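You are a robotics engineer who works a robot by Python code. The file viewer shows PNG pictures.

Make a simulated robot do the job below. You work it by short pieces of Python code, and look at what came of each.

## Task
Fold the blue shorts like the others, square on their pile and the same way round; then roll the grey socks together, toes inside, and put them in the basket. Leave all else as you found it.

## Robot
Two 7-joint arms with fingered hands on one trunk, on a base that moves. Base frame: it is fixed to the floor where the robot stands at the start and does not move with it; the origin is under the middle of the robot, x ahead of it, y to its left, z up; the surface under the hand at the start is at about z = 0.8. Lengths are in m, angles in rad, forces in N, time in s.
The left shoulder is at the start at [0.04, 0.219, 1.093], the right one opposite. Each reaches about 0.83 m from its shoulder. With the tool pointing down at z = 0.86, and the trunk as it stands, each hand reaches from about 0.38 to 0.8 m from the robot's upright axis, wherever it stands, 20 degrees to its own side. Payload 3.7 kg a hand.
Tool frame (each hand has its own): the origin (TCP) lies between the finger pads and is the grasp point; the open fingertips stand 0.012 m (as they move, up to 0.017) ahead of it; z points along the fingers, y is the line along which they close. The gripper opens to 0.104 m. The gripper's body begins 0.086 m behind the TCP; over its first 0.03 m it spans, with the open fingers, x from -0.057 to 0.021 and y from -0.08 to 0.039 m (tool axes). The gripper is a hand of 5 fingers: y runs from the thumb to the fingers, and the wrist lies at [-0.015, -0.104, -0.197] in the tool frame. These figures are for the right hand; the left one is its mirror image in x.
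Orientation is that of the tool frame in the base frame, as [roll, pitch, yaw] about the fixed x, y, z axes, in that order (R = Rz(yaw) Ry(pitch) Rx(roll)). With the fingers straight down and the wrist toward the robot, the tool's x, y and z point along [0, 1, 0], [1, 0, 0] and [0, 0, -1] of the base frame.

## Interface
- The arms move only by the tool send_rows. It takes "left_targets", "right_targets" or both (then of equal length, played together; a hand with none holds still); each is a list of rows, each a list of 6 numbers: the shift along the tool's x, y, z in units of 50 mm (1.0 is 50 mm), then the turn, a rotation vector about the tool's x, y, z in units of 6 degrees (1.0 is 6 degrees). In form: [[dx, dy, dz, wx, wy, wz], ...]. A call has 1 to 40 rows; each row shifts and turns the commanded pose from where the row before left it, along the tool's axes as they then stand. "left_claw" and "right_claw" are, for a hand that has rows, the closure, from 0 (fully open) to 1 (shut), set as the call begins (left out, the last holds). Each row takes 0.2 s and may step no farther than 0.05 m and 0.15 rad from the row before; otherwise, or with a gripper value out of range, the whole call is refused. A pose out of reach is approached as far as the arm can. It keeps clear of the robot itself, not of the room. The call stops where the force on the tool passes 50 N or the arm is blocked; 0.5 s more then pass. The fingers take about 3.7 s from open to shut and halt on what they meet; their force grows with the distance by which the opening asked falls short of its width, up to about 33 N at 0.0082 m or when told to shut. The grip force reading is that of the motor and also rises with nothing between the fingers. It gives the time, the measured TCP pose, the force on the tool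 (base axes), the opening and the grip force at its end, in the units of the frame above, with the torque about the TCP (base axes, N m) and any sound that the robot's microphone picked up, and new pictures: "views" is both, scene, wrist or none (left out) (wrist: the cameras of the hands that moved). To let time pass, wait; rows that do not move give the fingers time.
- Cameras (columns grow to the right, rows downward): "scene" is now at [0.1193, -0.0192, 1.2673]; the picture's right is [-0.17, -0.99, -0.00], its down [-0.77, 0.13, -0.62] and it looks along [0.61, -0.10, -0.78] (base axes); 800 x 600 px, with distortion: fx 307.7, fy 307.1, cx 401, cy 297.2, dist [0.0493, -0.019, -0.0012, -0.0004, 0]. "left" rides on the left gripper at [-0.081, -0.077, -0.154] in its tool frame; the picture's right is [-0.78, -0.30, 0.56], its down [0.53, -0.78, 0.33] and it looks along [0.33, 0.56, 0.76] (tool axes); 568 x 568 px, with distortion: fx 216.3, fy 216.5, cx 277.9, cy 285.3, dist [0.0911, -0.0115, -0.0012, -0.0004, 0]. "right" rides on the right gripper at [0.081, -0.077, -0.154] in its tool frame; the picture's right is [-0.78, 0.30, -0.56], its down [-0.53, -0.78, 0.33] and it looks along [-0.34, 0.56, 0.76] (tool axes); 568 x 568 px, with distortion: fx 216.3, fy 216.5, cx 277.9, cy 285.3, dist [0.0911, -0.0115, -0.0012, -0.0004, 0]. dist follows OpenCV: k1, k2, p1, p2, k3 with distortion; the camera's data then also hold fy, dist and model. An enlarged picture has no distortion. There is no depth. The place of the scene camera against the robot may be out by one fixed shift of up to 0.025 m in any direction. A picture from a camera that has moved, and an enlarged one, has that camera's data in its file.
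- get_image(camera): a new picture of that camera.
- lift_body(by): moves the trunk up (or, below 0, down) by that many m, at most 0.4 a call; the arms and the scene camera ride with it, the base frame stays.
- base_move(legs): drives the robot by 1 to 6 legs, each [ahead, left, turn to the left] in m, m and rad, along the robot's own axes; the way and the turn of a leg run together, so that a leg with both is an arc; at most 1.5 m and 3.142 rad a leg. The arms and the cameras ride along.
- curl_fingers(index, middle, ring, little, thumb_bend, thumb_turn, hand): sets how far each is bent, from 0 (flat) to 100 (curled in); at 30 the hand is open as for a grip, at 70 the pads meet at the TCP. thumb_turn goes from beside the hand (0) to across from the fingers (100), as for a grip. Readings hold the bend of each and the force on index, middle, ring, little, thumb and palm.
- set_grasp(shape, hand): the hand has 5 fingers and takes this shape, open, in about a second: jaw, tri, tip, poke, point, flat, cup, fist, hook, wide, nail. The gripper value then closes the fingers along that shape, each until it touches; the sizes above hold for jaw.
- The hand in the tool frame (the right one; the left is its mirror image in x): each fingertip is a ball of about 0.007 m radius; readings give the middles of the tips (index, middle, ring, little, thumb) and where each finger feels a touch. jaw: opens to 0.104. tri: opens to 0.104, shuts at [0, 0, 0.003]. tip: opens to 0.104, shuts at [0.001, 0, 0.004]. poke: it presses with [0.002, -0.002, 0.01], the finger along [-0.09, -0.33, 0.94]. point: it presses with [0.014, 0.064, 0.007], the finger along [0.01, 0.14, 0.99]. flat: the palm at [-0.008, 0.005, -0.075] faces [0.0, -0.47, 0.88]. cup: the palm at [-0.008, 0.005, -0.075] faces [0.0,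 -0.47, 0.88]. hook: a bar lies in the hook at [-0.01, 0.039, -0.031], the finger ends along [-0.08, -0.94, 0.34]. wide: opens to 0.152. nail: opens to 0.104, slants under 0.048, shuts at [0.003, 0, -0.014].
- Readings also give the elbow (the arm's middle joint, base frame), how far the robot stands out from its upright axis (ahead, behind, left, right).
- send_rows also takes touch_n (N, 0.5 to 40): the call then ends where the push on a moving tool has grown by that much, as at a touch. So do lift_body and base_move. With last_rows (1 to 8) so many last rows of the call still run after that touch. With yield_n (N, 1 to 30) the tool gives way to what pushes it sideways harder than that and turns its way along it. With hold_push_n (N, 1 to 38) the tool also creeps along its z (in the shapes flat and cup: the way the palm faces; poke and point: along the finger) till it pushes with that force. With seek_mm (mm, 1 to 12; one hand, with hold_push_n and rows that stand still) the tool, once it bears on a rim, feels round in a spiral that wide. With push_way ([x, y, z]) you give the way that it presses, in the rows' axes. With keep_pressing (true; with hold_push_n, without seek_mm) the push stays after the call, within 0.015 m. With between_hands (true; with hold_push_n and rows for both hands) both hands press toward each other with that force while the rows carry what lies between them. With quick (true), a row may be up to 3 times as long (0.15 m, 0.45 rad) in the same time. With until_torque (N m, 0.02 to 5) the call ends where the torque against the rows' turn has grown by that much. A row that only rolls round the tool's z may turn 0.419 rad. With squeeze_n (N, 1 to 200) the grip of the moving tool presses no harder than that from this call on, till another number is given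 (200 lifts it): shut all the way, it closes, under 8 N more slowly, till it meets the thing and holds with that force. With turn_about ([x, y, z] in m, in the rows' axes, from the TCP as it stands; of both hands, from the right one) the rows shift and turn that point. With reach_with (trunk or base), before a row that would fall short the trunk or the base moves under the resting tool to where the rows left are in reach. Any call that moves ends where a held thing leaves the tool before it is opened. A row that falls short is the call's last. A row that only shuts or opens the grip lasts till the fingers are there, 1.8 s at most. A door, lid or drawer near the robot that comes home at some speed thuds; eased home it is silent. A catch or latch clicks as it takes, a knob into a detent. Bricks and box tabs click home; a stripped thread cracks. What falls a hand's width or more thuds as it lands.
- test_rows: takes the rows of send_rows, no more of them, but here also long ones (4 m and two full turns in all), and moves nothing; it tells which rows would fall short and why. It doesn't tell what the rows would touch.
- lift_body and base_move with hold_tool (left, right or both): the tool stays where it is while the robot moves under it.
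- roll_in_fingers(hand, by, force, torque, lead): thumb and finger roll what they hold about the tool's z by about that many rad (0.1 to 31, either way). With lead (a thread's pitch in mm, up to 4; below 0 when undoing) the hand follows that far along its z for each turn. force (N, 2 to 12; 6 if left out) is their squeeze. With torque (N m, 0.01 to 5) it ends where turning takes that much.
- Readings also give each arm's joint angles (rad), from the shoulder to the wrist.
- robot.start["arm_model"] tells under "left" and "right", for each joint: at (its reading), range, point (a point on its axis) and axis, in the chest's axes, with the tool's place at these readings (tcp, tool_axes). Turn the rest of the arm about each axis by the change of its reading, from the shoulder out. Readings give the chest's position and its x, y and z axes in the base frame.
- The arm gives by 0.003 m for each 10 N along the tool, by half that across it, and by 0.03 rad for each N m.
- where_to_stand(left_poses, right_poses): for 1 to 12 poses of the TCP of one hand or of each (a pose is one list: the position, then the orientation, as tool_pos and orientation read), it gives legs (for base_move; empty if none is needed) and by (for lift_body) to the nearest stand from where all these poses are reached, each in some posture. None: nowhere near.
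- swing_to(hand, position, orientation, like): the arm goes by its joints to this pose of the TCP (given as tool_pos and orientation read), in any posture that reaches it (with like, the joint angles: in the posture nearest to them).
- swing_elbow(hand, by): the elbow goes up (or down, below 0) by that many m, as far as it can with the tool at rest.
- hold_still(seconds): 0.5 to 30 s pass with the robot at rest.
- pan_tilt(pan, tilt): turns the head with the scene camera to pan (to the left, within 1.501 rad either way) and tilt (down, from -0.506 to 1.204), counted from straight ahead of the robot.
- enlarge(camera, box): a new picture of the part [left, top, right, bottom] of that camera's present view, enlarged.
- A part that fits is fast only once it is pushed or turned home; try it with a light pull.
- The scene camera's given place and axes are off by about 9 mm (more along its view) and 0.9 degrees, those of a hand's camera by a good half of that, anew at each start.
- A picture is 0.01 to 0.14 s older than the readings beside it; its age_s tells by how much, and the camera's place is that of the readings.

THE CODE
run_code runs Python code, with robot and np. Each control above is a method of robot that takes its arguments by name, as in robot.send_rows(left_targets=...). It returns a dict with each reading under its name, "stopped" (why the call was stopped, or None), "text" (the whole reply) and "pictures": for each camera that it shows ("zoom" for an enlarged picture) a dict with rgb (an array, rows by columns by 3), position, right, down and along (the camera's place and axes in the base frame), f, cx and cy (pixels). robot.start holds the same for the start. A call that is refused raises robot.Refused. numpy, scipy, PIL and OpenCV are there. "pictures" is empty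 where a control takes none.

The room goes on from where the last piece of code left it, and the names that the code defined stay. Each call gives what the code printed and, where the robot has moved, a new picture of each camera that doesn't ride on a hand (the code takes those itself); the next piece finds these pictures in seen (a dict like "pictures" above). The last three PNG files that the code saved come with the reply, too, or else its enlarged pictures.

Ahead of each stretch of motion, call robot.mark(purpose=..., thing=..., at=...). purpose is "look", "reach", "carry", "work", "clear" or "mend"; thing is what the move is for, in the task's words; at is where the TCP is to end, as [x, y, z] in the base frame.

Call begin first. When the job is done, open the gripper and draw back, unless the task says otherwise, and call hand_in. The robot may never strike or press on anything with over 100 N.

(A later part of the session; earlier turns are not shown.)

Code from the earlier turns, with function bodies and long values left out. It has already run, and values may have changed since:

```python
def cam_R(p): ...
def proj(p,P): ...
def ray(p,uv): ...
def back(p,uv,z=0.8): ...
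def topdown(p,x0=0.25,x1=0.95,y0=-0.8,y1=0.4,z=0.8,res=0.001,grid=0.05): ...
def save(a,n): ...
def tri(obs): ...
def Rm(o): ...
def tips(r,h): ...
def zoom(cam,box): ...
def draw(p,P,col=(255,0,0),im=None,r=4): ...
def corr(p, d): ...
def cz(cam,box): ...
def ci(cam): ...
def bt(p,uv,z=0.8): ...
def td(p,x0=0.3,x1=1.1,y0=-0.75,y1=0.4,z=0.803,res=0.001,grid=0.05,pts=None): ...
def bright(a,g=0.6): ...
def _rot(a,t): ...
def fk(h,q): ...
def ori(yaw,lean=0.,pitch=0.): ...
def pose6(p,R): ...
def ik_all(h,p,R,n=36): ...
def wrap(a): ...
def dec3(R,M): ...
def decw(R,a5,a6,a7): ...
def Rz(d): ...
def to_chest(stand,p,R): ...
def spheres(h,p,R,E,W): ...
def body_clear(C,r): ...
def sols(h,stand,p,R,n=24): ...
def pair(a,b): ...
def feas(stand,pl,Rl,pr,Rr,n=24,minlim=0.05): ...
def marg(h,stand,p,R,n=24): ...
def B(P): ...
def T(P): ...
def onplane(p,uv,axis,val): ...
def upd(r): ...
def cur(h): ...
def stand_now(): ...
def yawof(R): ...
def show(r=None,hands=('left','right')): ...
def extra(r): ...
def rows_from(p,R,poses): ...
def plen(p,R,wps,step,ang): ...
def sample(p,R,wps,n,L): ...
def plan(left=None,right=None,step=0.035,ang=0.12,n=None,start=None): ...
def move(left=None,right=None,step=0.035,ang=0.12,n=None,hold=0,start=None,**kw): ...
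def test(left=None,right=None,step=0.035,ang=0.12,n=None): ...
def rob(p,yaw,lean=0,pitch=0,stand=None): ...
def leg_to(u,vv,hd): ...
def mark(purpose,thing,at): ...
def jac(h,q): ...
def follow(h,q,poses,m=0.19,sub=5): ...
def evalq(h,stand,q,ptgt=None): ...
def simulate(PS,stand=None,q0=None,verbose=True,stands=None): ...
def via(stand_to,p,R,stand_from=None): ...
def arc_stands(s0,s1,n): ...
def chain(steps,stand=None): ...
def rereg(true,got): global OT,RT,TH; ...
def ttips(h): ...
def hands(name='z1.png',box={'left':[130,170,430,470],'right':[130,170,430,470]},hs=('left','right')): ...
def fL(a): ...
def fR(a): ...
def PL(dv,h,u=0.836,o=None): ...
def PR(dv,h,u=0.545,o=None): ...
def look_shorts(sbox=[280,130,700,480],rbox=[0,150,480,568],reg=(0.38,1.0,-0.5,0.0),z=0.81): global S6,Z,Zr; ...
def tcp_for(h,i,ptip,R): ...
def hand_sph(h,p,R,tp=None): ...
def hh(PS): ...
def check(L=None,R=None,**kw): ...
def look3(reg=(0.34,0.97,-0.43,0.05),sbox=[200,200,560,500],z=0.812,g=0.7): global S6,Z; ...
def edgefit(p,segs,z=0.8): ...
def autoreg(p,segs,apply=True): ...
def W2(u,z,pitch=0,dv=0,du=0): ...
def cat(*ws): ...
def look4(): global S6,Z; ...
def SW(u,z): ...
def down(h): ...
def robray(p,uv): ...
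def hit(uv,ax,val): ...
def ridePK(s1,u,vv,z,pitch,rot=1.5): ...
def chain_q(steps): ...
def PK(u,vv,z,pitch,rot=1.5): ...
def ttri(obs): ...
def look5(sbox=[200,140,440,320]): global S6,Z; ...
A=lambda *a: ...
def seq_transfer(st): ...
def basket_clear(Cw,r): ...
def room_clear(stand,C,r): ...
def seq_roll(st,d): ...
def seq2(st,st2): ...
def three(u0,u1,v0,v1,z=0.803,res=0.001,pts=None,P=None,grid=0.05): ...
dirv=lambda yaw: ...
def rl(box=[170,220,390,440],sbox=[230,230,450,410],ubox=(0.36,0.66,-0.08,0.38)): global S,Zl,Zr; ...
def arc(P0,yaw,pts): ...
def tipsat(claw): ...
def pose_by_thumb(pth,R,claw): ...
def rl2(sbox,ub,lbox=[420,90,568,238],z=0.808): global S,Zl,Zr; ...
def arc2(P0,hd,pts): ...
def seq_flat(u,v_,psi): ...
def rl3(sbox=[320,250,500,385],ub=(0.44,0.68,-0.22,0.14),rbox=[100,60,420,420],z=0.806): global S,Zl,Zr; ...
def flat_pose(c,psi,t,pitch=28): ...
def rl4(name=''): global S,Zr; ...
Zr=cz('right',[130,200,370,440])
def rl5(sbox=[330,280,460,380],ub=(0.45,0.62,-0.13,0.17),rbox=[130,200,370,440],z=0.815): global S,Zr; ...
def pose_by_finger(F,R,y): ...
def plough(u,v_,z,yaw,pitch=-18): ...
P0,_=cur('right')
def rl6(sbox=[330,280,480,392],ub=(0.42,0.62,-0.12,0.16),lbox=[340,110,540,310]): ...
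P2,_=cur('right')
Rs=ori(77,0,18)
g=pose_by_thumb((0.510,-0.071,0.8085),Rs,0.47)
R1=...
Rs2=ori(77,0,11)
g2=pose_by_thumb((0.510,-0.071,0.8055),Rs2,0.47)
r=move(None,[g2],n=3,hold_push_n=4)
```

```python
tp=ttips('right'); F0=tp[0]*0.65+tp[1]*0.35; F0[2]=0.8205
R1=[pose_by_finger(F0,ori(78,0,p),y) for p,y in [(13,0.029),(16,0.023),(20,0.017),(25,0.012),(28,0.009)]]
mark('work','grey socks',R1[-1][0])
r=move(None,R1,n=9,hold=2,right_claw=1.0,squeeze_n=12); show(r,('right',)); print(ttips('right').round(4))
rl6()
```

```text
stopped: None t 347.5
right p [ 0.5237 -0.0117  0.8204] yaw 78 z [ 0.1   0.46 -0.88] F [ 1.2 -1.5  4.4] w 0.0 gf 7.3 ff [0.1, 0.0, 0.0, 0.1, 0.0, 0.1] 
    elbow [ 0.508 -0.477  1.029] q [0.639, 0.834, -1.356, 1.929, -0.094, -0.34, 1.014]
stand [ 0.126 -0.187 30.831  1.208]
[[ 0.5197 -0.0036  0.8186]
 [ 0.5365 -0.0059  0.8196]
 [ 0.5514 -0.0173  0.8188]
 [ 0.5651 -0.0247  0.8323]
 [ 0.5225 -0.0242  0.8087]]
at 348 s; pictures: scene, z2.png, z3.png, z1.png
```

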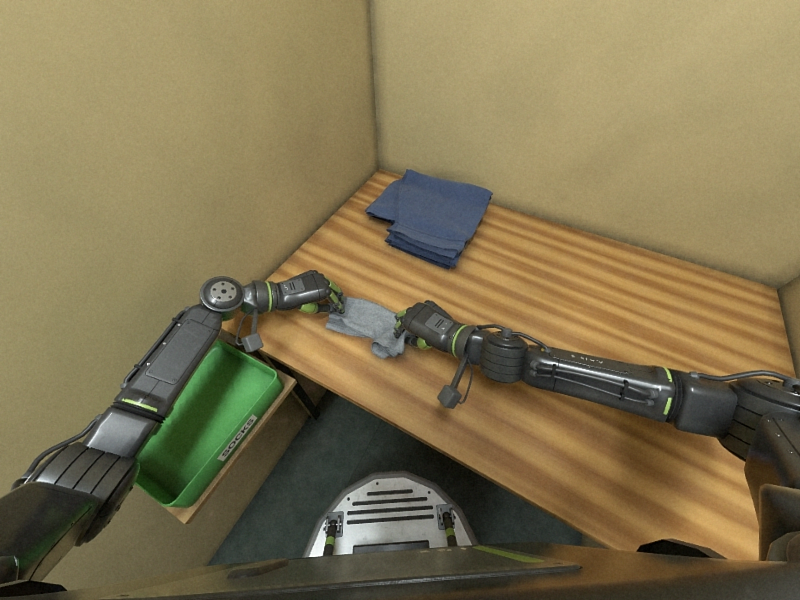

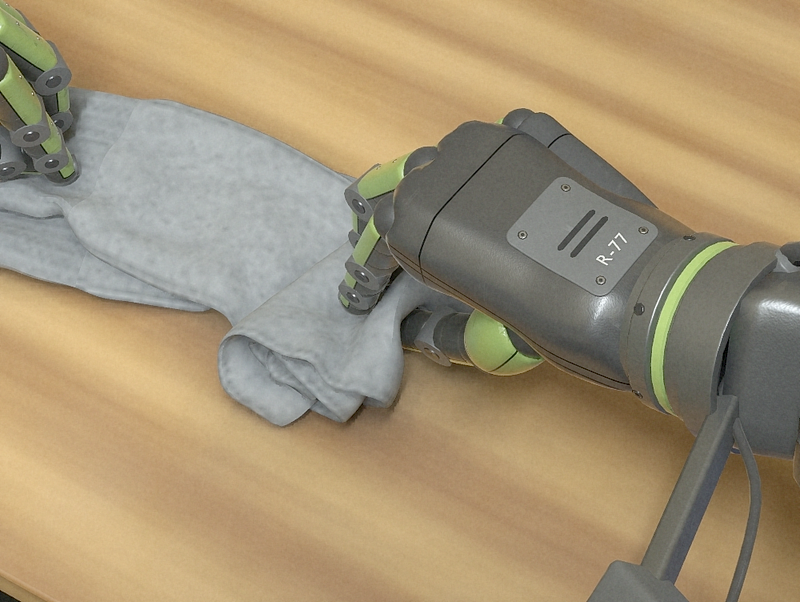

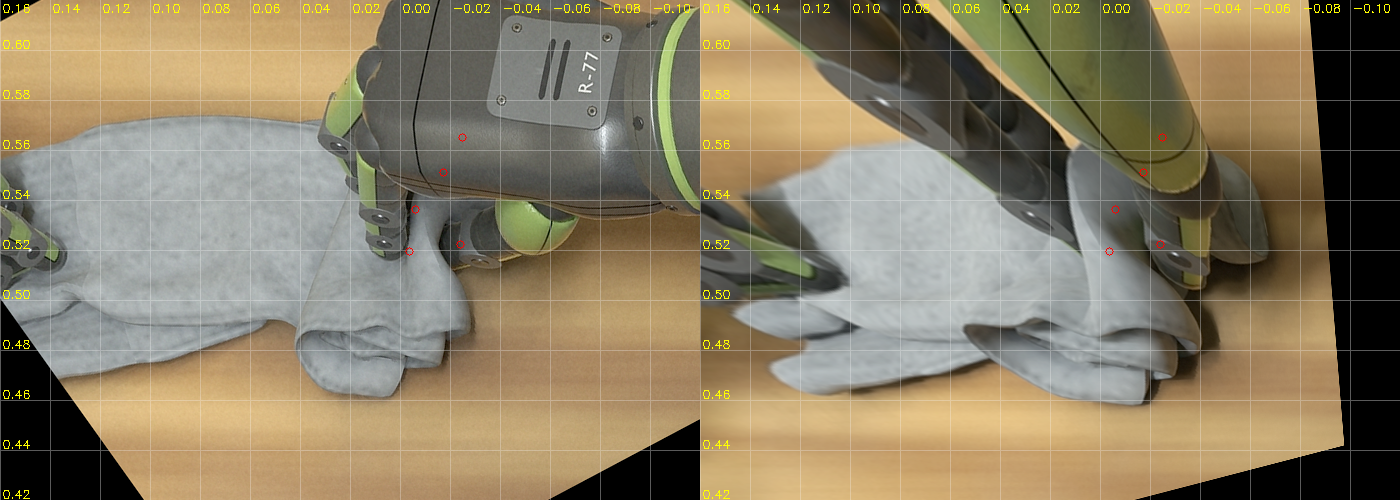

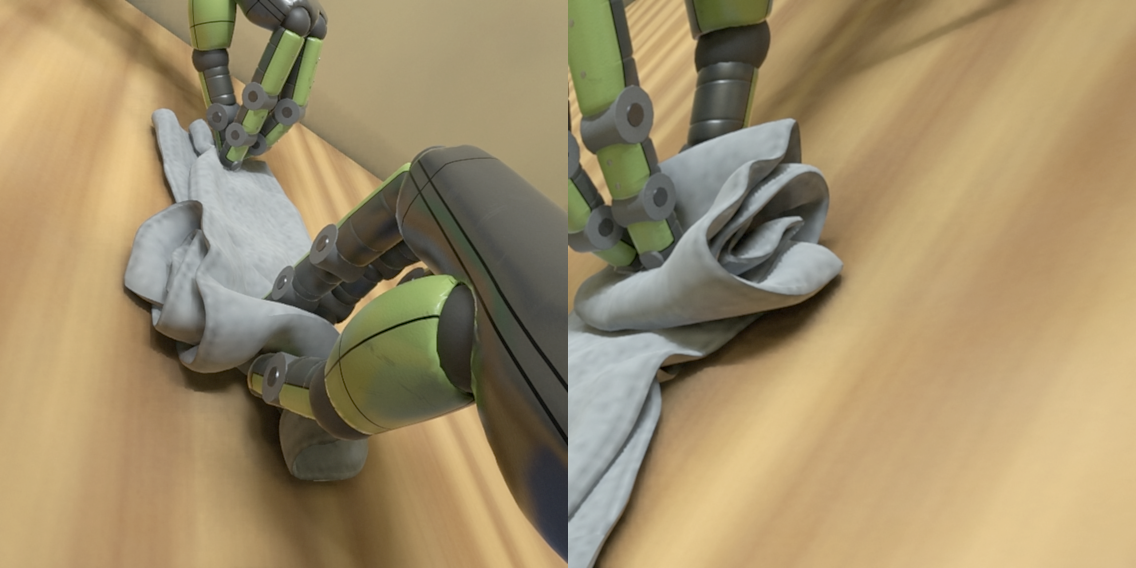

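```python
P0,_=cur('right'); pl,Rl=cur('left')
R1=arc2(P0,87,[(0.008,0.022,80,18),(0.026,0.040,84,3),(0.050,0.036,89,-13),(0.068,0.021,93,-25)])
L1=[(pl+[-0.003,0.003,0.02],Rl),(pl+[-0.025,0.03,0.045],ori(-40,0,20)),(pl+[-0.045,0.055,0.06],ori(-42,0,12)),(A(0.46,0.215,0.885),ori(-45,0,5))]
check(L1,R1,step=0.012,ang=0.11)
mark('work','grey socks',R1[-1][0])
r=move(L1,R1,step=0.012,ang=0.11); show(r); print(ttips('right').round(4))
rl6(sbox=[305,270,445,375],ub=(0.42,0.62,-0.06,0.19),lbox=[300,170,500,370])
```

```text
sim left  room 0.003 body 0.113 lim 0.68 err 0.000 E [0.1   0.269 1.015] q [ 0.67  0.65 -0.58  1.54  1.42 -1.33 -0.88]
  sim right room 0.101 body 0.121 lim 0.58 err 0.000 E [ 0.559 -0.224  1.18 ] q [ 1.5   0.17 -1.96  1.33  1.58 -0.96  0.09]
  sim pair 0.069
  hands min 0.069 end 0.069 rows 11
stopped: None t 350.6
left p [0.4598 0.2156 0.8809] yaw -46 z [ 0.05 -0.06 -1.  ] F [ 0.   0.  -0.1] w 0.0 gf 2.7 ff [0.1, 0.1, 0.0, 0.0, 0.0, 0.1] 
    elbow [0.101 0.267 1.016] q [0.651, 0.665, -0.569, 1.548, 1.428, -1.34, -0.894]
right p [0.5273 0.0549 0.8382] yaw 93 z [ 0.02 -0.42 -0.9 ] F [-0.3  0.2  0. ] w 0.0 gf 11.8 ff [0.0, 0.1, 0.0, 0.0, 0.0, 0.1] 
    elbow [ 0.563 -0.226  1.176] q [1.489, 0.168, -1.946, 1.344, 1.55, -0.965, 0.115]
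stand [ 0.126 -0.187 30.831  1.209]
[[0.5212 0.0566 0.832 ]
 [0.539  0.0571 0.8318]
 [0.5556 0.0554 0.8369]
 [0.5701 0.0644 0.8485]
 [0.5281 0.0409 0.8402]]
at 351 s; pictures: scene, z2.png, z3.png, z1.png
```

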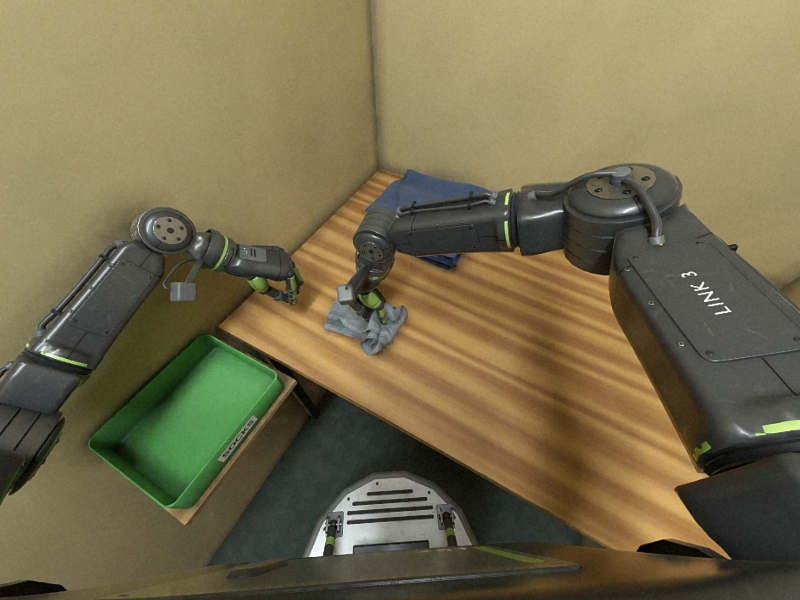

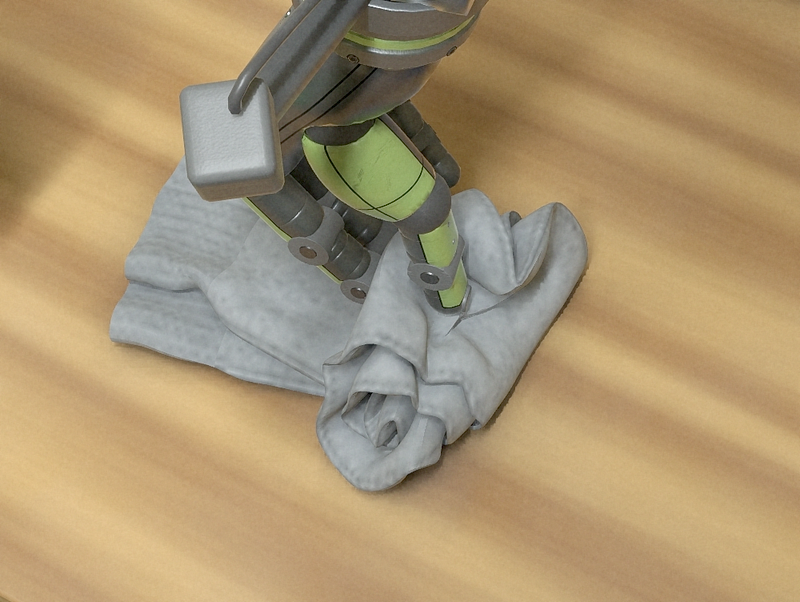

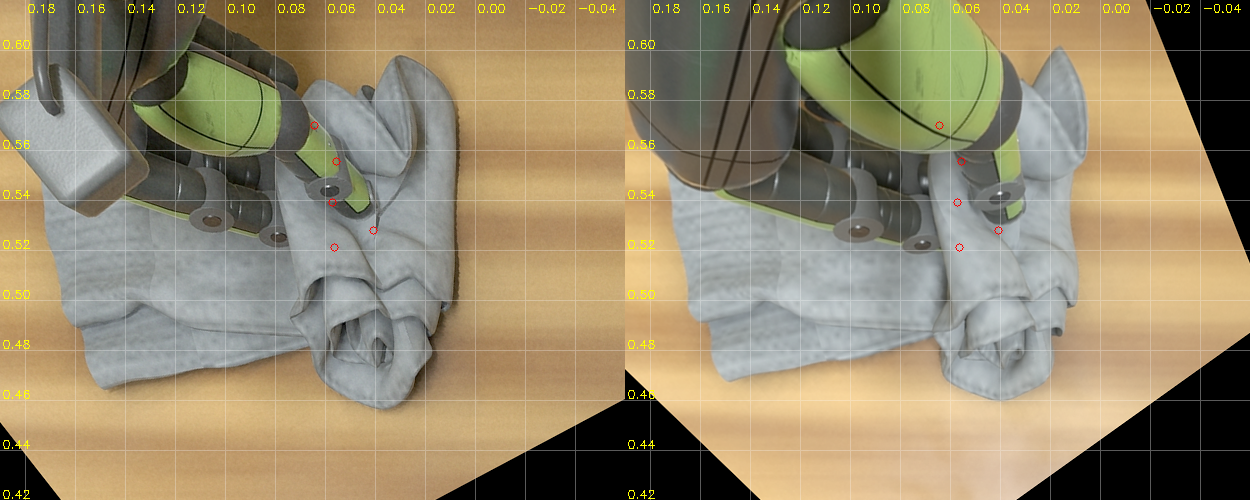

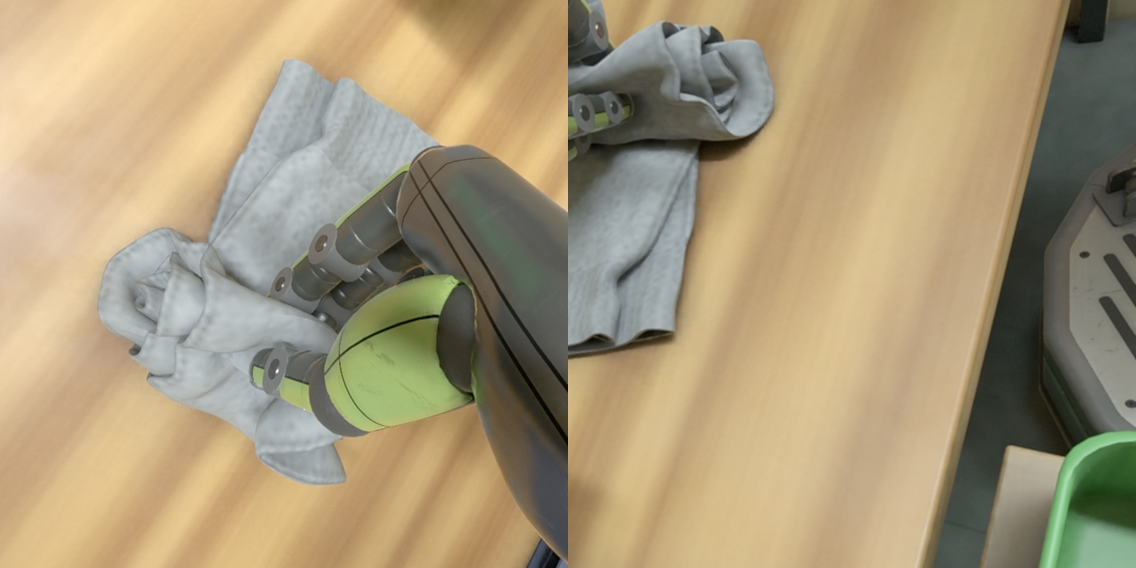

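```python
print([l for l in r['text'].split('\n') if 'leant' in l or 'touch' in l or 'sound' in l])
P2,_=cur('right')
R1=[(P2+0.008*dirv(94)+[0,0,0.0],ori(93,0,-14)),(P2+0.021*dirv(95)+[0,0,0.001],ori(94,0,2))]
r=move(None,R1,n=6,right_claw=0.66); show(r,('right',)); print(ttips('right').round(4))
P2,_=cur('right')
R1=[(P2+[0,0.002,0.018],ori(94,0,4)),(P2+[0,-0.012,0.036],ori(93,0,10)),(A(0.527,0.04,0.88),ori(92,0,16))]
mark('reach','grey socks',A(0.527,0.03,0.82))
r=move(None,R1,step=0.014,right_claw=0.45); show(r,('right',))
rl6(sbox=[305,270,445,375],ub=(0.42,0.62,-0.06,0.19),lbox=[230,120,430,320])
```

```text
[]
stopped: None t 352.4
right p [0.5261 0.0771 0.8395] yaw 94 z [-0.    0.04 -1.  ] F [ 0.1 -0.3 -0.1] w 0.0361 gf 0.1 ff [0.0, 0.0, 0.0, 0.0, 0.1, 0.0] 
    elbow [ 0.583 -0.301  1.153] q [1.403, 0.408, -1.916, 1.59, 1.201, -0.496, 0.284]
stand [ 0.126 -0.187 30.831  1.209]
[[0.5185 0.1006 0.8359]
 [0.5362 0.1033 0.8371]
 [0.5528 0.1038 0.8403]
 [0.5678 0.1063 0.8526]
 [0.5273 0.0511 0.8357]]
stopped: None t 354.0
right p [0.5271 0.0387 0.8799] yaw 92 z [-0.01  0.28 -0.96] F [-0.3 -0.9 -0.2] w 0.0551 gf 0.0 ff [0.0, 0.1, 0.0, 0.1, 0.0, 0.0] 
    elbow [ 0.582 -0.394  1.133] q [1.285, 0.691, -1.768, 1.855, 0.871, -0.384, 0.443]
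stand [ 0.126 -0.187 30.831  1.209]
at 354 s; pictures: scene, z2.png, z3.png, z1.png
```

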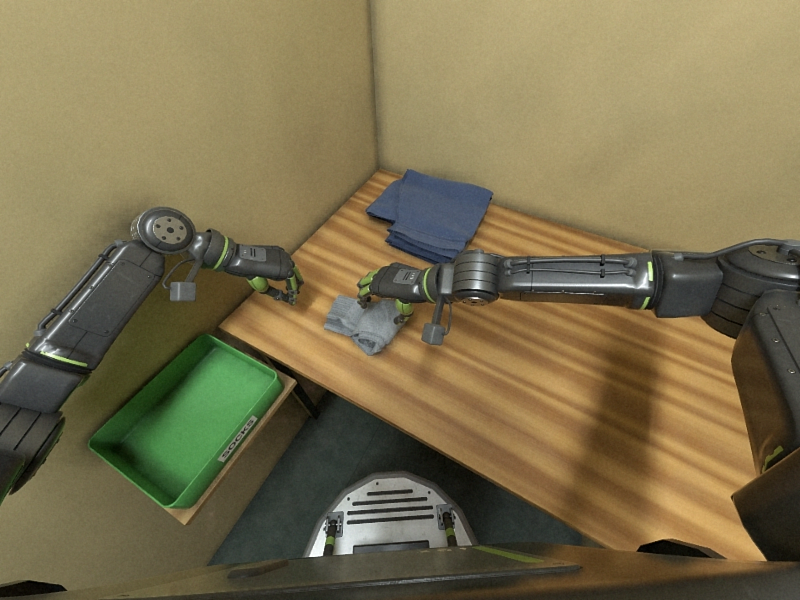

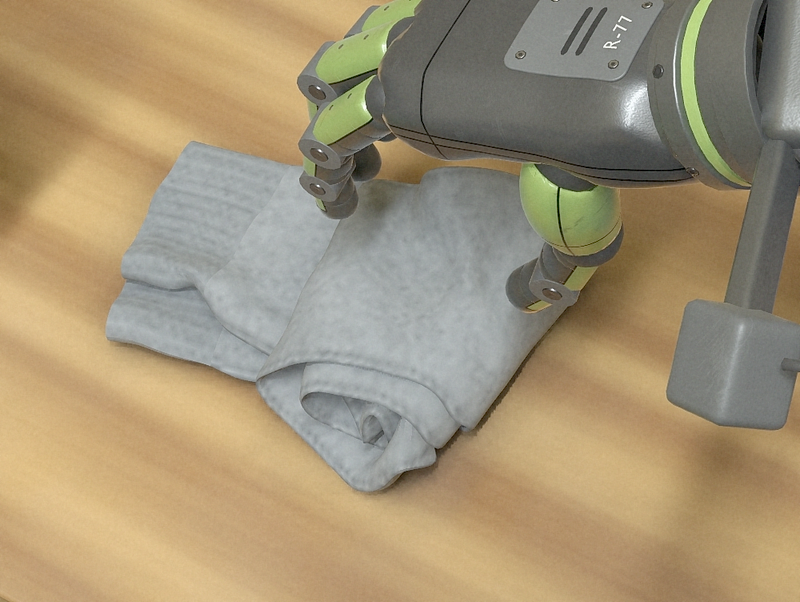

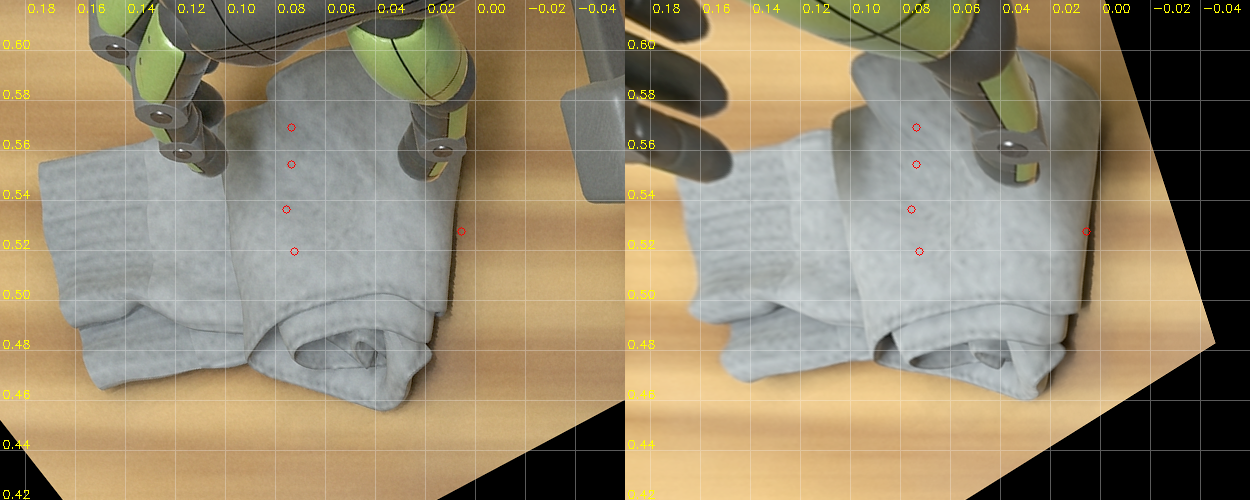

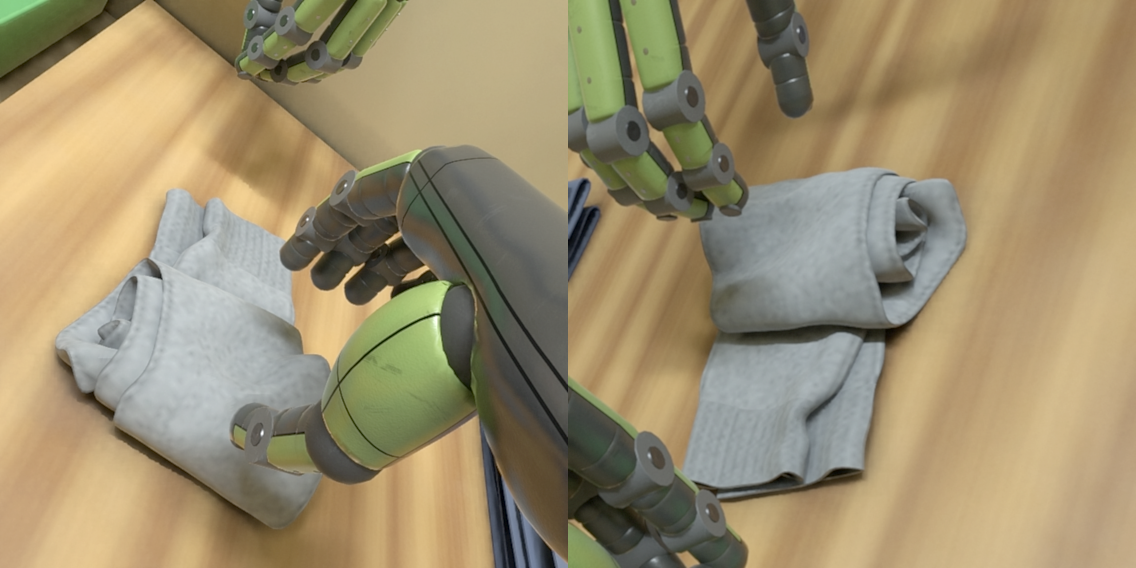

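```python
import inspect
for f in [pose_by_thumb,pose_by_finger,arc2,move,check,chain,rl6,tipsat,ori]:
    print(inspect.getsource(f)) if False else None
print(cur('right'),cur('left'),stand_now())
rl6()
```

```text
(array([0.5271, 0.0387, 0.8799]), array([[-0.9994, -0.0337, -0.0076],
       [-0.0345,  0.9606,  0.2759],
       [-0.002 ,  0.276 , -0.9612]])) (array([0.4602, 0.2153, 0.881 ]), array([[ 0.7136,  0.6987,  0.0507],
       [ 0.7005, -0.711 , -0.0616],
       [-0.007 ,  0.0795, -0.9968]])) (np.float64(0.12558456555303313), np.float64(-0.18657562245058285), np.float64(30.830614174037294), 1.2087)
at 354 s; pictures: z2.png, z3.png, z1.png
```

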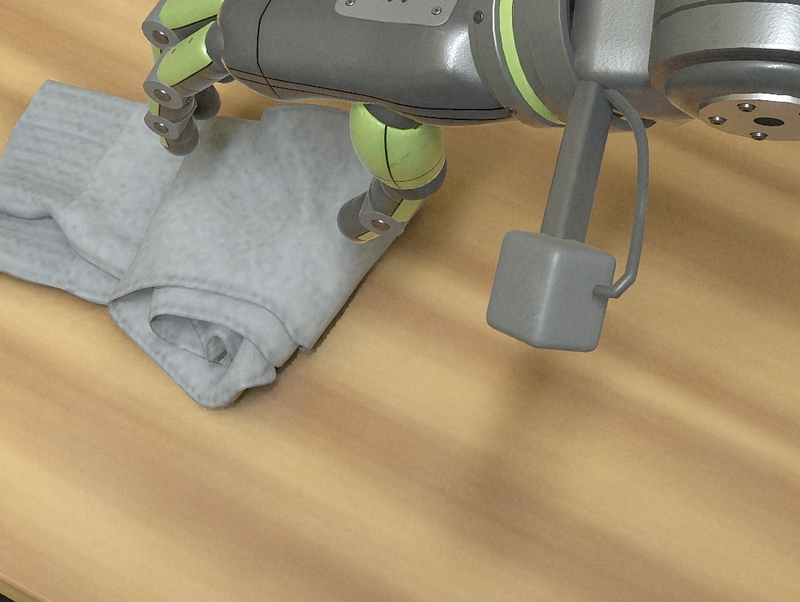

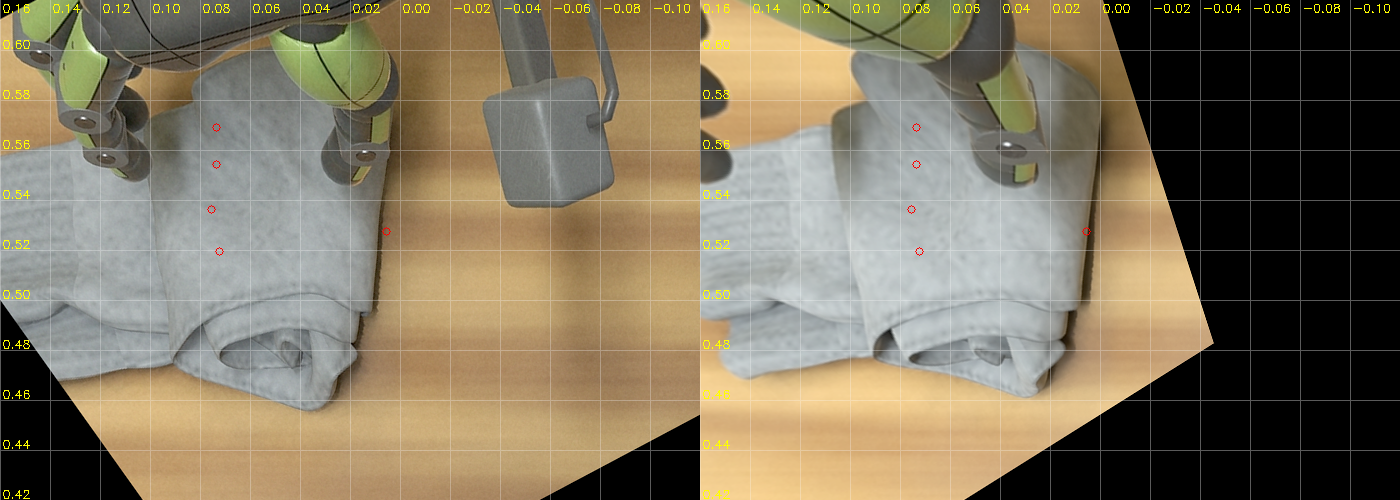

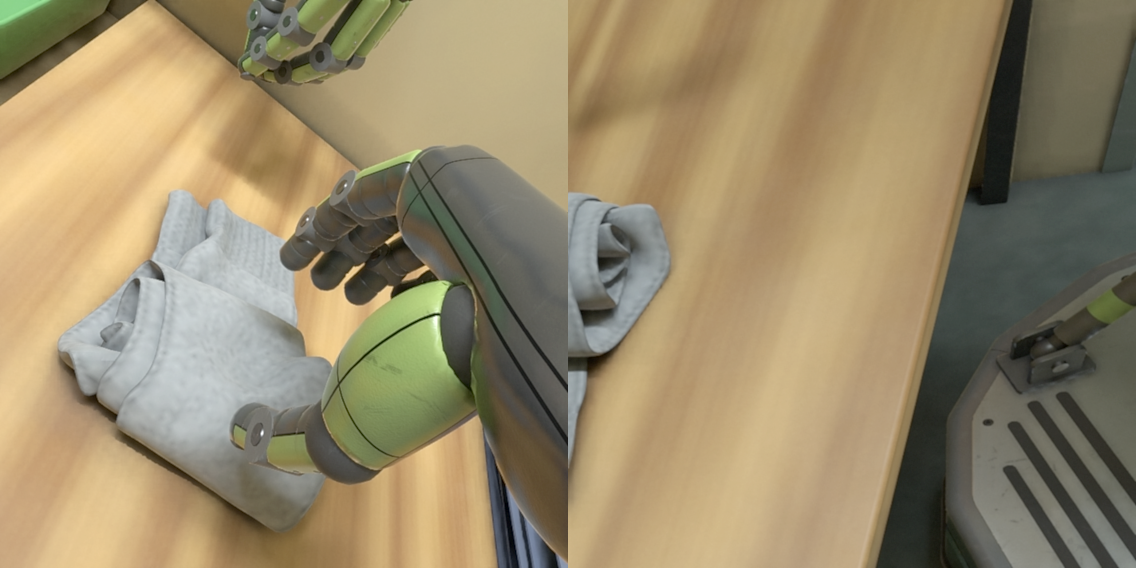

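```python
print(tipsat(0.47))
print(pose_by_thumb(A(0.527,-0.004,0.8085),ori(90,pitch=18),0.47))
print(pose_by_finger(A(0.527,0.06,0.812),ori(90,pitch=13),0.029))
print(arc2(A(0.527,0.05,0.812),90,[(0.008,0.022,90,18),(0.026,0.040,90,3)]))
print(ttips('right'))
print(ttips('left'))
```

```text
0.03506
(array([0.527 , 0.0284, 0.8222]), array([[-1.    ,  0.    ,  0.    ],
       [ 0.    ,  0.9511,  0.309 ],
       [ 0.    ,  0.309 , -0.9511]]))
(array([0.527 , 0.0309, 0.809 ]), array([[-1.    ,  0.    ,  0.    ],
       [ 0.    ,  0.9744,  0.225 ],
       [ 0.    ,  0.225 , -0.9744]]))
[(array([0.527, 0.058, 0.834]), array([[-1.    ,  0.    ,  0.    ],
       [ 0.    ,  0.9511,  0.309 ],
       [ 0.    ,  0.309 , -0.9511]])), (array([0.527, 0.076, 0.852]), array([[-1.    ,  0.    ,  0.    ],
       [ 0.    ,  0.9986,  0.0523],
       [ 0.    ,  0.0523, -0.9986]]))]
[[0.5197 0.0725 0.8852]
 [0.5366 0.0755 0.8872]
 [0.5542 0.0737 0.8895]
 [0.5691 0.0735 0.9019]
 [0.5275 0.0055 0.867 ]]
[[0.458  0.2056 0.8773]
 [0.47   0.2214 0.8775]
 [0.4827 0.2322 0.8814]
 [0.493  0.2428 0.893 ]
 [0.4587 0.218  0.8805]]
at 354 s; pictures: none, as the robot has not moved
```

```python
import inspect
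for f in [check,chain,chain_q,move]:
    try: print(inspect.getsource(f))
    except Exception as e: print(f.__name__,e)
U=0.527
d1=[pose_by_thumb(A(U,-0.006,0.830),ori(90,pitch=18),0.50),pose_by_thumb(A(U,-0.006,0.8085),ori(90,pitch=18),0.50)]
P0=A(U,0.050,0.812)
fl=arc2(P0,96,[(0.008,0.022,91,18),(0.026,0.040,93,3),(0.050,0.036,95,-13),(0.068,0.021,96,-25)])
print(check(None,d1+[(P0,ori(90,pitch=28))]+fl))
print(test(None,d1+[(P0,ori(90,pitch=28))]+fl))
```

```text
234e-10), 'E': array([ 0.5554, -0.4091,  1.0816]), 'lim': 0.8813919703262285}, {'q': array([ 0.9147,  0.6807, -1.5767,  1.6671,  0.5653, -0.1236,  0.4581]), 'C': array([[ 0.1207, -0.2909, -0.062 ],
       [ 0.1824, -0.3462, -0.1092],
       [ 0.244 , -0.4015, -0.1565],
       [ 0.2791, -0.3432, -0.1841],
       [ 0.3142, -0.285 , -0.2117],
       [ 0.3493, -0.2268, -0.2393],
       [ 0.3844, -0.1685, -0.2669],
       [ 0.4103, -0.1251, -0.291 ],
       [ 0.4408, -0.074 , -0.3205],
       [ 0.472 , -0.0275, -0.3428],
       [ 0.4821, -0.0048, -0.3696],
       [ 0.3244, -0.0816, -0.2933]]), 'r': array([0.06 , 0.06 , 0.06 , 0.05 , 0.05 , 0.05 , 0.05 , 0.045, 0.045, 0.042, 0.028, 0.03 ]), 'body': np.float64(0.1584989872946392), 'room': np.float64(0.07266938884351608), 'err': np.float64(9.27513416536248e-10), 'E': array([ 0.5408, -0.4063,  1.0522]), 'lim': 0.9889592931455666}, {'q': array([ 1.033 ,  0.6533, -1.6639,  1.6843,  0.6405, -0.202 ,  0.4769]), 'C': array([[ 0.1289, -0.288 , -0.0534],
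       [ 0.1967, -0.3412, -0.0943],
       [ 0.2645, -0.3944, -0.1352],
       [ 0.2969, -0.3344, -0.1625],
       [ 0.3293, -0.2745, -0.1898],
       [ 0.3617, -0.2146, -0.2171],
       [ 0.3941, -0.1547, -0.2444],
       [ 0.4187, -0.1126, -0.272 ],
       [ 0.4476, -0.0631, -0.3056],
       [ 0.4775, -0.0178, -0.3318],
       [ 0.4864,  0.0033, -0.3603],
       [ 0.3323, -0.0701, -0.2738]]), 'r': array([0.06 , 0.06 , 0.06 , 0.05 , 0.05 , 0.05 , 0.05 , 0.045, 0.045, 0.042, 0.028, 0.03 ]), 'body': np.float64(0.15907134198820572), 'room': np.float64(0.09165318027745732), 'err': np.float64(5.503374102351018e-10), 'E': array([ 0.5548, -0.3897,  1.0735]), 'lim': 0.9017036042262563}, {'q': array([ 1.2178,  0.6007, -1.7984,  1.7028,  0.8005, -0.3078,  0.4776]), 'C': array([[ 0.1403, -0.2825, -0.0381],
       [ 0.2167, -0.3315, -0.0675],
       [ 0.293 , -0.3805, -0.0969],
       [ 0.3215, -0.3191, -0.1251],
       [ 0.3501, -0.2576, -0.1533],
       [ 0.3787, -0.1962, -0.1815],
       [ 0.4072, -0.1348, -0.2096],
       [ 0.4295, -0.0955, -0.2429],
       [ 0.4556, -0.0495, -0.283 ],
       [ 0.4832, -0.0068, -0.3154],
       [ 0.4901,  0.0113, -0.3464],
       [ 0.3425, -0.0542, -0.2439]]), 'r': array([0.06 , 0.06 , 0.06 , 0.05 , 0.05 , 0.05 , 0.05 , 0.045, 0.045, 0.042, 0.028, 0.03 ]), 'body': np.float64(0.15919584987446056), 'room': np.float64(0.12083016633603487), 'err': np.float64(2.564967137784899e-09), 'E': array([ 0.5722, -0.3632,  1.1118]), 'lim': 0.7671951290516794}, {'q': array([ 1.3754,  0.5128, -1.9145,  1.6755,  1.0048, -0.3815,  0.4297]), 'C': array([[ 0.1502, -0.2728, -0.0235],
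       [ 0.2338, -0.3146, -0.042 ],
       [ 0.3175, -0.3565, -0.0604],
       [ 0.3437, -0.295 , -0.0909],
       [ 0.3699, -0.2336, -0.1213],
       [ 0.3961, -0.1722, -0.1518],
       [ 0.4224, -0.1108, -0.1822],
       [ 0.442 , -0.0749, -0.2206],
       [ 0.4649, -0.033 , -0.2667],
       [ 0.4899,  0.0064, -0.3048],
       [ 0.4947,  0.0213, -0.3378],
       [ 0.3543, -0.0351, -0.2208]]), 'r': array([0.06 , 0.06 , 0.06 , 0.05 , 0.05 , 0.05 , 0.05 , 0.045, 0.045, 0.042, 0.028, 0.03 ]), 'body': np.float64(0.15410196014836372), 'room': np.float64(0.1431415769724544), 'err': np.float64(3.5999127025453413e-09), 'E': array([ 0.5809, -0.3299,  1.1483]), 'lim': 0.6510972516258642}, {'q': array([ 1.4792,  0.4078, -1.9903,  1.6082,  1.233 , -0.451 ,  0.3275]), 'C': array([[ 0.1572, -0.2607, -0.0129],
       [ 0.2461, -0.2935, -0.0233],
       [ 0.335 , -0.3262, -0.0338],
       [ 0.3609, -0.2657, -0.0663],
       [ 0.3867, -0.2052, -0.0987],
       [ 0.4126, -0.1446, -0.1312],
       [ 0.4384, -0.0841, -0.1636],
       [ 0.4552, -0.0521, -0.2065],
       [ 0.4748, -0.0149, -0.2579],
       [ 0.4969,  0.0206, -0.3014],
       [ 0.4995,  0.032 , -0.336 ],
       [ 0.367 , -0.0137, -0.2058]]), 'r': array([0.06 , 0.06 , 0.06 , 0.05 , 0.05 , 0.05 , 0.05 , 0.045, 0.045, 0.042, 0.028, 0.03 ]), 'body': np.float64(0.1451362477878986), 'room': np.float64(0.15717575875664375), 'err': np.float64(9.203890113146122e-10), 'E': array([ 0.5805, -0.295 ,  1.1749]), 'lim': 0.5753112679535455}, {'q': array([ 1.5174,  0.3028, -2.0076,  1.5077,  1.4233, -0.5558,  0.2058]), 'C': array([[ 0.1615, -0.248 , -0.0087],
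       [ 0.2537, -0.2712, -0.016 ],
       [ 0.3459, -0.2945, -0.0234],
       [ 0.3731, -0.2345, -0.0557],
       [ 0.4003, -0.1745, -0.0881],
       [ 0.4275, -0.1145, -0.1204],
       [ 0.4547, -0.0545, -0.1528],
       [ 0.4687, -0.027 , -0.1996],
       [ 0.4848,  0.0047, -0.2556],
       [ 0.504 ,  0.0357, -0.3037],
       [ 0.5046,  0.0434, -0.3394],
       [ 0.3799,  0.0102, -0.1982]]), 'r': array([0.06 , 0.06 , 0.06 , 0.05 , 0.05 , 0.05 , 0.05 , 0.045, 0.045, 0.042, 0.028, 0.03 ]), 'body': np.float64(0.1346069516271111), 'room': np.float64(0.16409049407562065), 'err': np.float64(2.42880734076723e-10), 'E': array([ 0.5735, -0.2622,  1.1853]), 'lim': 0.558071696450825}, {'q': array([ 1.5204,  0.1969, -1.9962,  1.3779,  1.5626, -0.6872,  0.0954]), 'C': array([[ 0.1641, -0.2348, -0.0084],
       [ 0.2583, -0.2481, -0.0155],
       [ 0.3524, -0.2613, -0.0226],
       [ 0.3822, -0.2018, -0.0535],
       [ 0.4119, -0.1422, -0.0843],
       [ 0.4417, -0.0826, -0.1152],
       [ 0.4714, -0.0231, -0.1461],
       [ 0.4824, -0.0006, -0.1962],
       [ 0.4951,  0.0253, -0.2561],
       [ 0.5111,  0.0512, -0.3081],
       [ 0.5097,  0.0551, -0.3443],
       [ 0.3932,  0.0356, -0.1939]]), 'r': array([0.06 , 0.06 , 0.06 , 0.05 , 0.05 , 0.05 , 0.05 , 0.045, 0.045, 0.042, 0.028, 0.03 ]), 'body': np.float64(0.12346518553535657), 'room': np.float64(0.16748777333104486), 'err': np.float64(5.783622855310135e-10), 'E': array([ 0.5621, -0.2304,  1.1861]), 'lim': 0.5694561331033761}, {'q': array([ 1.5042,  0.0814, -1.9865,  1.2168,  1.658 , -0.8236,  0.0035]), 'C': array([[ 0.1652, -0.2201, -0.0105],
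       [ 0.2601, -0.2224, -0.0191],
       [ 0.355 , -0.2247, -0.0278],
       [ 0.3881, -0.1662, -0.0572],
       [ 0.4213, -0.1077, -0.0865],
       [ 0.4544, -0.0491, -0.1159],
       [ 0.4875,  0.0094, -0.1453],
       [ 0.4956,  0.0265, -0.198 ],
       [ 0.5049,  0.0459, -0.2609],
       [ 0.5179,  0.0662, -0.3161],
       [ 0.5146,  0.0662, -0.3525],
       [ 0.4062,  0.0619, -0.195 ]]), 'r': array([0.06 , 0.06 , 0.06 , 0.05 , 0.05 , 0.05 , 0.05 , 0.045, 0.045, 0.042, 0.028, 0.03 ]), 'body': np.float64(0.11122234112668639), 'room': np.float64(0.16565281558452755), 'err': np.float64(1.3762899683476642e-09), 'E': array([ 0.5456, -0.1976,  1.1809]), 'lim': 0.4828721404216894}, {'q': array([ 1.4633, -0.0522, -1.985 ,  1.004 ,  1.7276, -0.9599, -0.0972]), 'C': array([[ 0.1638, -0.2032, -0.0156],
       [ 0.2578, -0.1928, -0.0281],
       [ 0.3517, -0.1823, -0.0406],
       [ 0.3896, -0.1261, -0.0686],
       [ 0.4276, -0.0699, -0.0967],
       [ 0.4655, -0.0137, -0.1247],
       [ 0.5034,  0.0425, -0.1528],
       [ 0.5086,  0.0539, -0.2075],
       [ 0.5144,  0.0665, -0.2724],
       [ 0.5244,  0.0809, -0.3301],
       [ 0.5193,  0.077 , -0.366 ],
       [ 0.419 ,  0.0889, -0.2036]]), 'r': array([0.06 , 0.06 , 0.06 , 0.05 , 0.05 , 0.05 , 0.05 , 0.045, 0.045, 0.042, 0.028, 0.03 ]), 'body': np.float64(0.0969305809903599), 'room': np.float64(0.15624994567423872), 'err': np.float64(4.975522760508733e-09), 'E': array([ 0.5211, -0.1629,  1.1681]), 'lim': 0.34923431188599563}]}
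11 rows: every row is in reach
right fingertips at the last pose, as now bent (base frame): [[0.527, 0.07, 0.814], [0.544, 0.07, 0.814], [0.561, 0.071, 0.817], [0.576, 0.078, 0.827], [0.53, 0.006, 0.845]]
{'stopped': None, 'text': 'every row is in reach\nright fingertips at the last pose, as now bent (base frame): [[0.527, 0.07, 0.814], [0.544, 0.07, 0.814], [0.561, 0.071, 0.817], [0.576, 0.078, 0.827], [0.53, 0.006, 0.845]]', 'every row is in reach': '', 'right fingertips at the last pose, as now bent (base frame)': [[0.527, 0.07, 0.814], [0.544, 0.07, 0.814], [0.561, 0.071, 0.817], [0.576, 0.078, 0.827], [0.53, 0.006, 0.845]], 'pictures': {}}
at 354 s; pictures: scene
```

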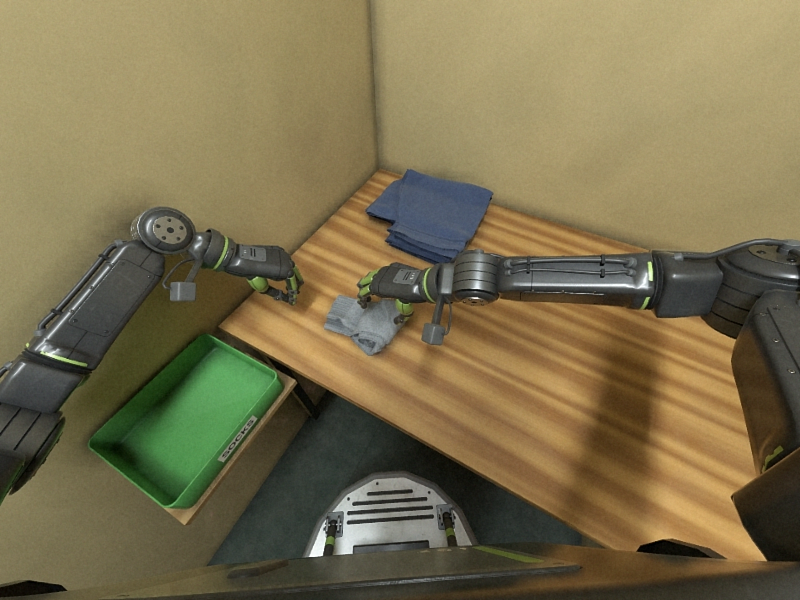

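```python
_=check(None,d1+[(P0,ori(90,pitch=28))]+fl)
for nm,L in {
 'A':[(A(0.52,0.125,0.88),ori(-85)),(A(0.52,0.125,0.81),ori(-85)),(A(0.50,0.13,0.90),ori(-80)),(A(0.38,0.19,0.91),ori(-35)),(A(0.24,0.25,0.89),ori(-5)),(A(0.24,0.25,0.785),ori(-5))],
 'B':[(A(0.48,0.18,0.89),ori(20)),(A(0.52,0.125,0.88),ori(95)),(A(0.52,0.125,0.81),ori(95)),(A(0.50,0.13,0.90),ori(95)),(A(0.38,0.19,0.91),ori(92)),(A(0.225,0.245,0.89),ori(90)),(A(0.225,0.245,0.785),ori(90))]}.items():
    print(nm)
    try:
        _=check(L,None)
    except Exception as e: print('err',e)
```

```text
sim left  room -0.001 body 0.157 lim 0.67 err 0.000 E [0.095 0.27  1.015] q [ 0.65  0.66 -0.57  1.55  1.43 -1.34 -0.9 ]
  sim right room 0.073 body 0.097 lim 0.35 err 0.000 E [ 0.521 -0.163  1.168] q [ 1.46 -0.05 -1.98  1.    1.73 -0.96 -0.1 ]
  sim pair 0.021
  hands min 0.021 end 0.021 rows 11
A
  sim left  room 0.002 body 0.101 lim 0.37 err 0.000 E [-0.139  0.246  1.078] q [-0.47  1.13 -0.09  2.05  1.05 -0.64 -0.21]
  sim right room 0.165 body 0.171 lim 0.80 err 0.000 E [ 0.577 -0.388  1.134] q [ 1.28  0.69 -1.77  1.86  0.87 -0.38  0.44]
  sim pair -0.009
  hands min 0.001 end 0.280 rows 25
B
  sim left  room 0.015 body -0.064 lim 0.02 err 0.000 E [ 0.017 -0.067  0.906] q [-0.29 -0.21  0.19  2.23 -0.58 -1.41  0.7 ]
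  sim right room 0.165 body 0.171 lim 0.80 err 0.000 E [ 0.577 -0.388  1.134] q [ 1.28  0.69 -1.77  1.86  0.87 -0.38  0.44]
  sim pair -0.044
  hands min -0.040 end 0.186 rows 37
at 354 s; pictures: none, as the robot has not moved
```

```python
res=check([(A(0.52,0.125,0.88),ori(-85)),(A(0.52,0.125,0.81),ori(-85)),(A(0.50,0.13,0.90),ori(-80)),(A(0.38,0.19,0.91),ori(-35)),(A(0.24,0.25,0.89),ori(-5)),(A(0.24,0.25,0.785),ori(-5))],None)
print(type(res), res.keys() if isinstance(res,dict) else len(res))
for i,s in enumerate(res['left']):
    print(i,round(float(s['room']),3),round(float(s['body']),3),round(float(s['lim']),2),s['E'],s['q'].round(2))
```

```text
sim left  room 0.002 body 0.101 lim 0.37 err 0.000 E [-0.139  0.246  1.078] q [-0.47  1.13 -0.09  2.05  1.05 -0.64 -0.21]
  sim right room 0.165 body 0.171 lim 0.80 err 0.000 E [ 0.577 -0.388  1.134] q [ 1.28  0.69 -1.77  1.86  0.87 -0.38  0.44]
  sim pair -0.009
  hands min 0.001 end 0.280 rows 25
<class 'dict'> dict_keys(['left', 'right'])
0 0.023 0.144 0.62 [0.1307 0.2601 1.0151] [ 0.73  0.57 -0.64  1.47  1.41 -1.39 -0.95]
1 0.039 0.134 0.57 [0.157  0.2513 1.018 ] [ 0.79  0.49 -0.69  1.41  1.41 -1.44 -1.02]
2 0.048 0.127 0.52 [0.1813 0.2422 1.0231] [ 0.84  0.43 -0.73  1.34  1.42 -1.48 -1.11]
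3 0.057 0.12 0.47 [0.2028 0.2332 1.0298] [ 0.89  0.36 -0.77  1.26  1.43 -1.53 -1.2 ]
4 0.065 0.116 0.42 [0.2209 0.2251 1.0375] [ 0.93  0.31 -0.8   1.18  1.44 -1.59 -1.3 ]
5 0.071 0.113 0.37 [0.2343 0.2193 1.0451] [ 0.97  0.27 -0.83  1.11  1.45 -1.64 -1.4 ]
6 0.079 0.107 0.42 [0.233  0.2112 1.0345] [ 0.93  0.26 -0.85  1.04  1.42 -1.58 -1.47]
7 0.085 0.101 0.47 [0.2343 0.2024 1.0268] [ 0.91  0.23 -0.86  0.95  1.41 -1.53 -1.55]
8 0.076 0.108 0.45 [0.2255 0.2136 1.0293] [ 0.91  0.27 -0.84  1.07  1.42 -1.56 -1.44]
9 0.061 0.118 0.39 [0.2159 0.2293 1.0375] [ 0.93  0.33 -0.81  1.22  1.45 -1.62 -1.3 ]
10 0.051 0.124 0.39 [0.2027 0.239  1.0368] [ 0.91  0.38 -0.78  1.33  1.46 -1.62 -1.2 ]
11 0.042 0.131 0.44 [0.1806 0.2479 1.0295] [ 0.86  0.44 -0.75  1.44  1.44 -1.57 -1.07]
12 0.033 0.138 0.48 [0.1559 0.2566 1.0238] [ 0.8   0.51 -0.72  1.56  1.42 -1.53 -0.95]
13 0.025 0.147 0.53 [0.1287 0.2646 1.0199] [ 0.74  0.59 -0.68  1.66  1.39 -1.48 -0.84]
14 0.018 0.157 0.57 [0.0994 0.2717 1.0184] [ 0.68  0.66 -0.63  1.77  1.37 -1.43 -0.72]
15 0.013 0.168 0.62 [0.0681 0.2774 1.0197] [ 0.6   0.75 -0.58  1.86  1.35 -1.38 -0.62]
16 0.008 0.181 0.68 [0.0353 0.2816 1.0244] [ 0.51  0.83 -0.52  1.96  1.32 -1.33 -0.51]
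17 0.005 0.178 0.75 [-0.0022  0.2846  1.0348] [ 0.4   0.93 -0.45  2.04  1.31 -1.26 -0.41]
18 0.003 0.166 0.87 [-0.0541  0.2867  1.0619] [ 0.2   1.09 -0.32  2.14  1.32 -1.13 -0.34]
19 0.002 0.162 1.02 [-0.104   0.288   1.1165] [-0.14  1.29 -0.11  2.2   1.36 -0.91 -0.27]
20 0.017 0.161 0.5 [-0.1379  0.2733  1.1393] [-0.65  1.32  0.33  2.25  1.33 -0.8  -0.21]
21 0.036 0.156 0.44 [-0.1537  0.2541  1.1195] [-0.71  1.22  0.39  2.27  1.22 -0.84 -0.12]
22 0.034 0.156 0.47 [-0.1509  0.2559  1.1179] [-0.69  1.23  0.29  2.24  1.17 -0.78 -0.12]
23 0.034 0.156 0.56 [-0.1448  0.2564  1.1069] [-0.59  1.22  0.09  2.16  1.1  -0.69 -0.14]
24 0.041 0.156 0.68 [-0.1389  0.2464  1.0778] [-0.47  1.13 -0.09  2.05  1.05 -0.64 -0.21]
at 354 s; pictures: none, as the robot has not moved
```

```python
U=0.527
mark('reach','grey socks (rolled end)',A(U,0.03,0.815))
r=move(None,[pose_by_thumb(A(U,-0.006,0.832),ori(90,pitch=18),0.45),pose_by_thumb(A(U,-0.006,0.8085),ori(90,pitch=18),0.45)],step=0.02)
show(r,['right'])
print(ttips('right'))
r=move(None,[pose_by_thumb(A(U,-0.006,0.8065),ori(90,pitch=11),0.45)],n=3,hold=2,hold_push_n=4)
show(r,['right'])
print(ttips('right'))
rl6()
```

```text
stopped: None t 355.4
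right p [0.5264 0.028  0.8222] yaw 90 z [-0.01  0.3  -0.95] F [ 0.5 -0.6  0.8] w 0.0551 gf 0.0 ff [0.1, 0.0, 0.1, 0.0, 0.1, 0.0] 
    elbow [ 0.563 -0.406  1.084] q [1.07, 0.7, -1.689, 1.775, 0.679, -0.309, 0.476]
stand [ 0.126 -0.187 30.831  1.209]
[[ 0.5201  0.0618  0.8285]
 [ 0.5371  0.0642  0.8304]
 [ 0.5548  0.0617  0.8325]
 [ 0.5698  0.0606  0.8448]
 [ 0.5255 -0.0048  0.8084]]
stopped: None t 356.9
right p [0.5267 0.0298 0.8187] yaw 90 z [ 0.01  0.2  -0.98] F [-0.1 -0.4  4.4] w 0.0578 gf 0.1 ff [0.0, 0.0, 0.1, 0.0, 3.5, 0.1] 
    elbow [ 0.572 -0.385  1.1  ] q [1.161, 0.644, -1.758, 1.761, 0.775, -0.414, 0.461]
stand [ 0.126 -0.187 30.831  1.208]
[[ 0.5203  0.064   0.8212]
 [ 0.5373  0.0667  0.8231]
 [ 0.5549  0.0644  0.8257]
 [ 0.5697  0.0647  0.8382]
 [ 0.5262 -0.0043  0.8072]]
at 357 s; pictures: scene, z2.png, z3.png, z1.png
```

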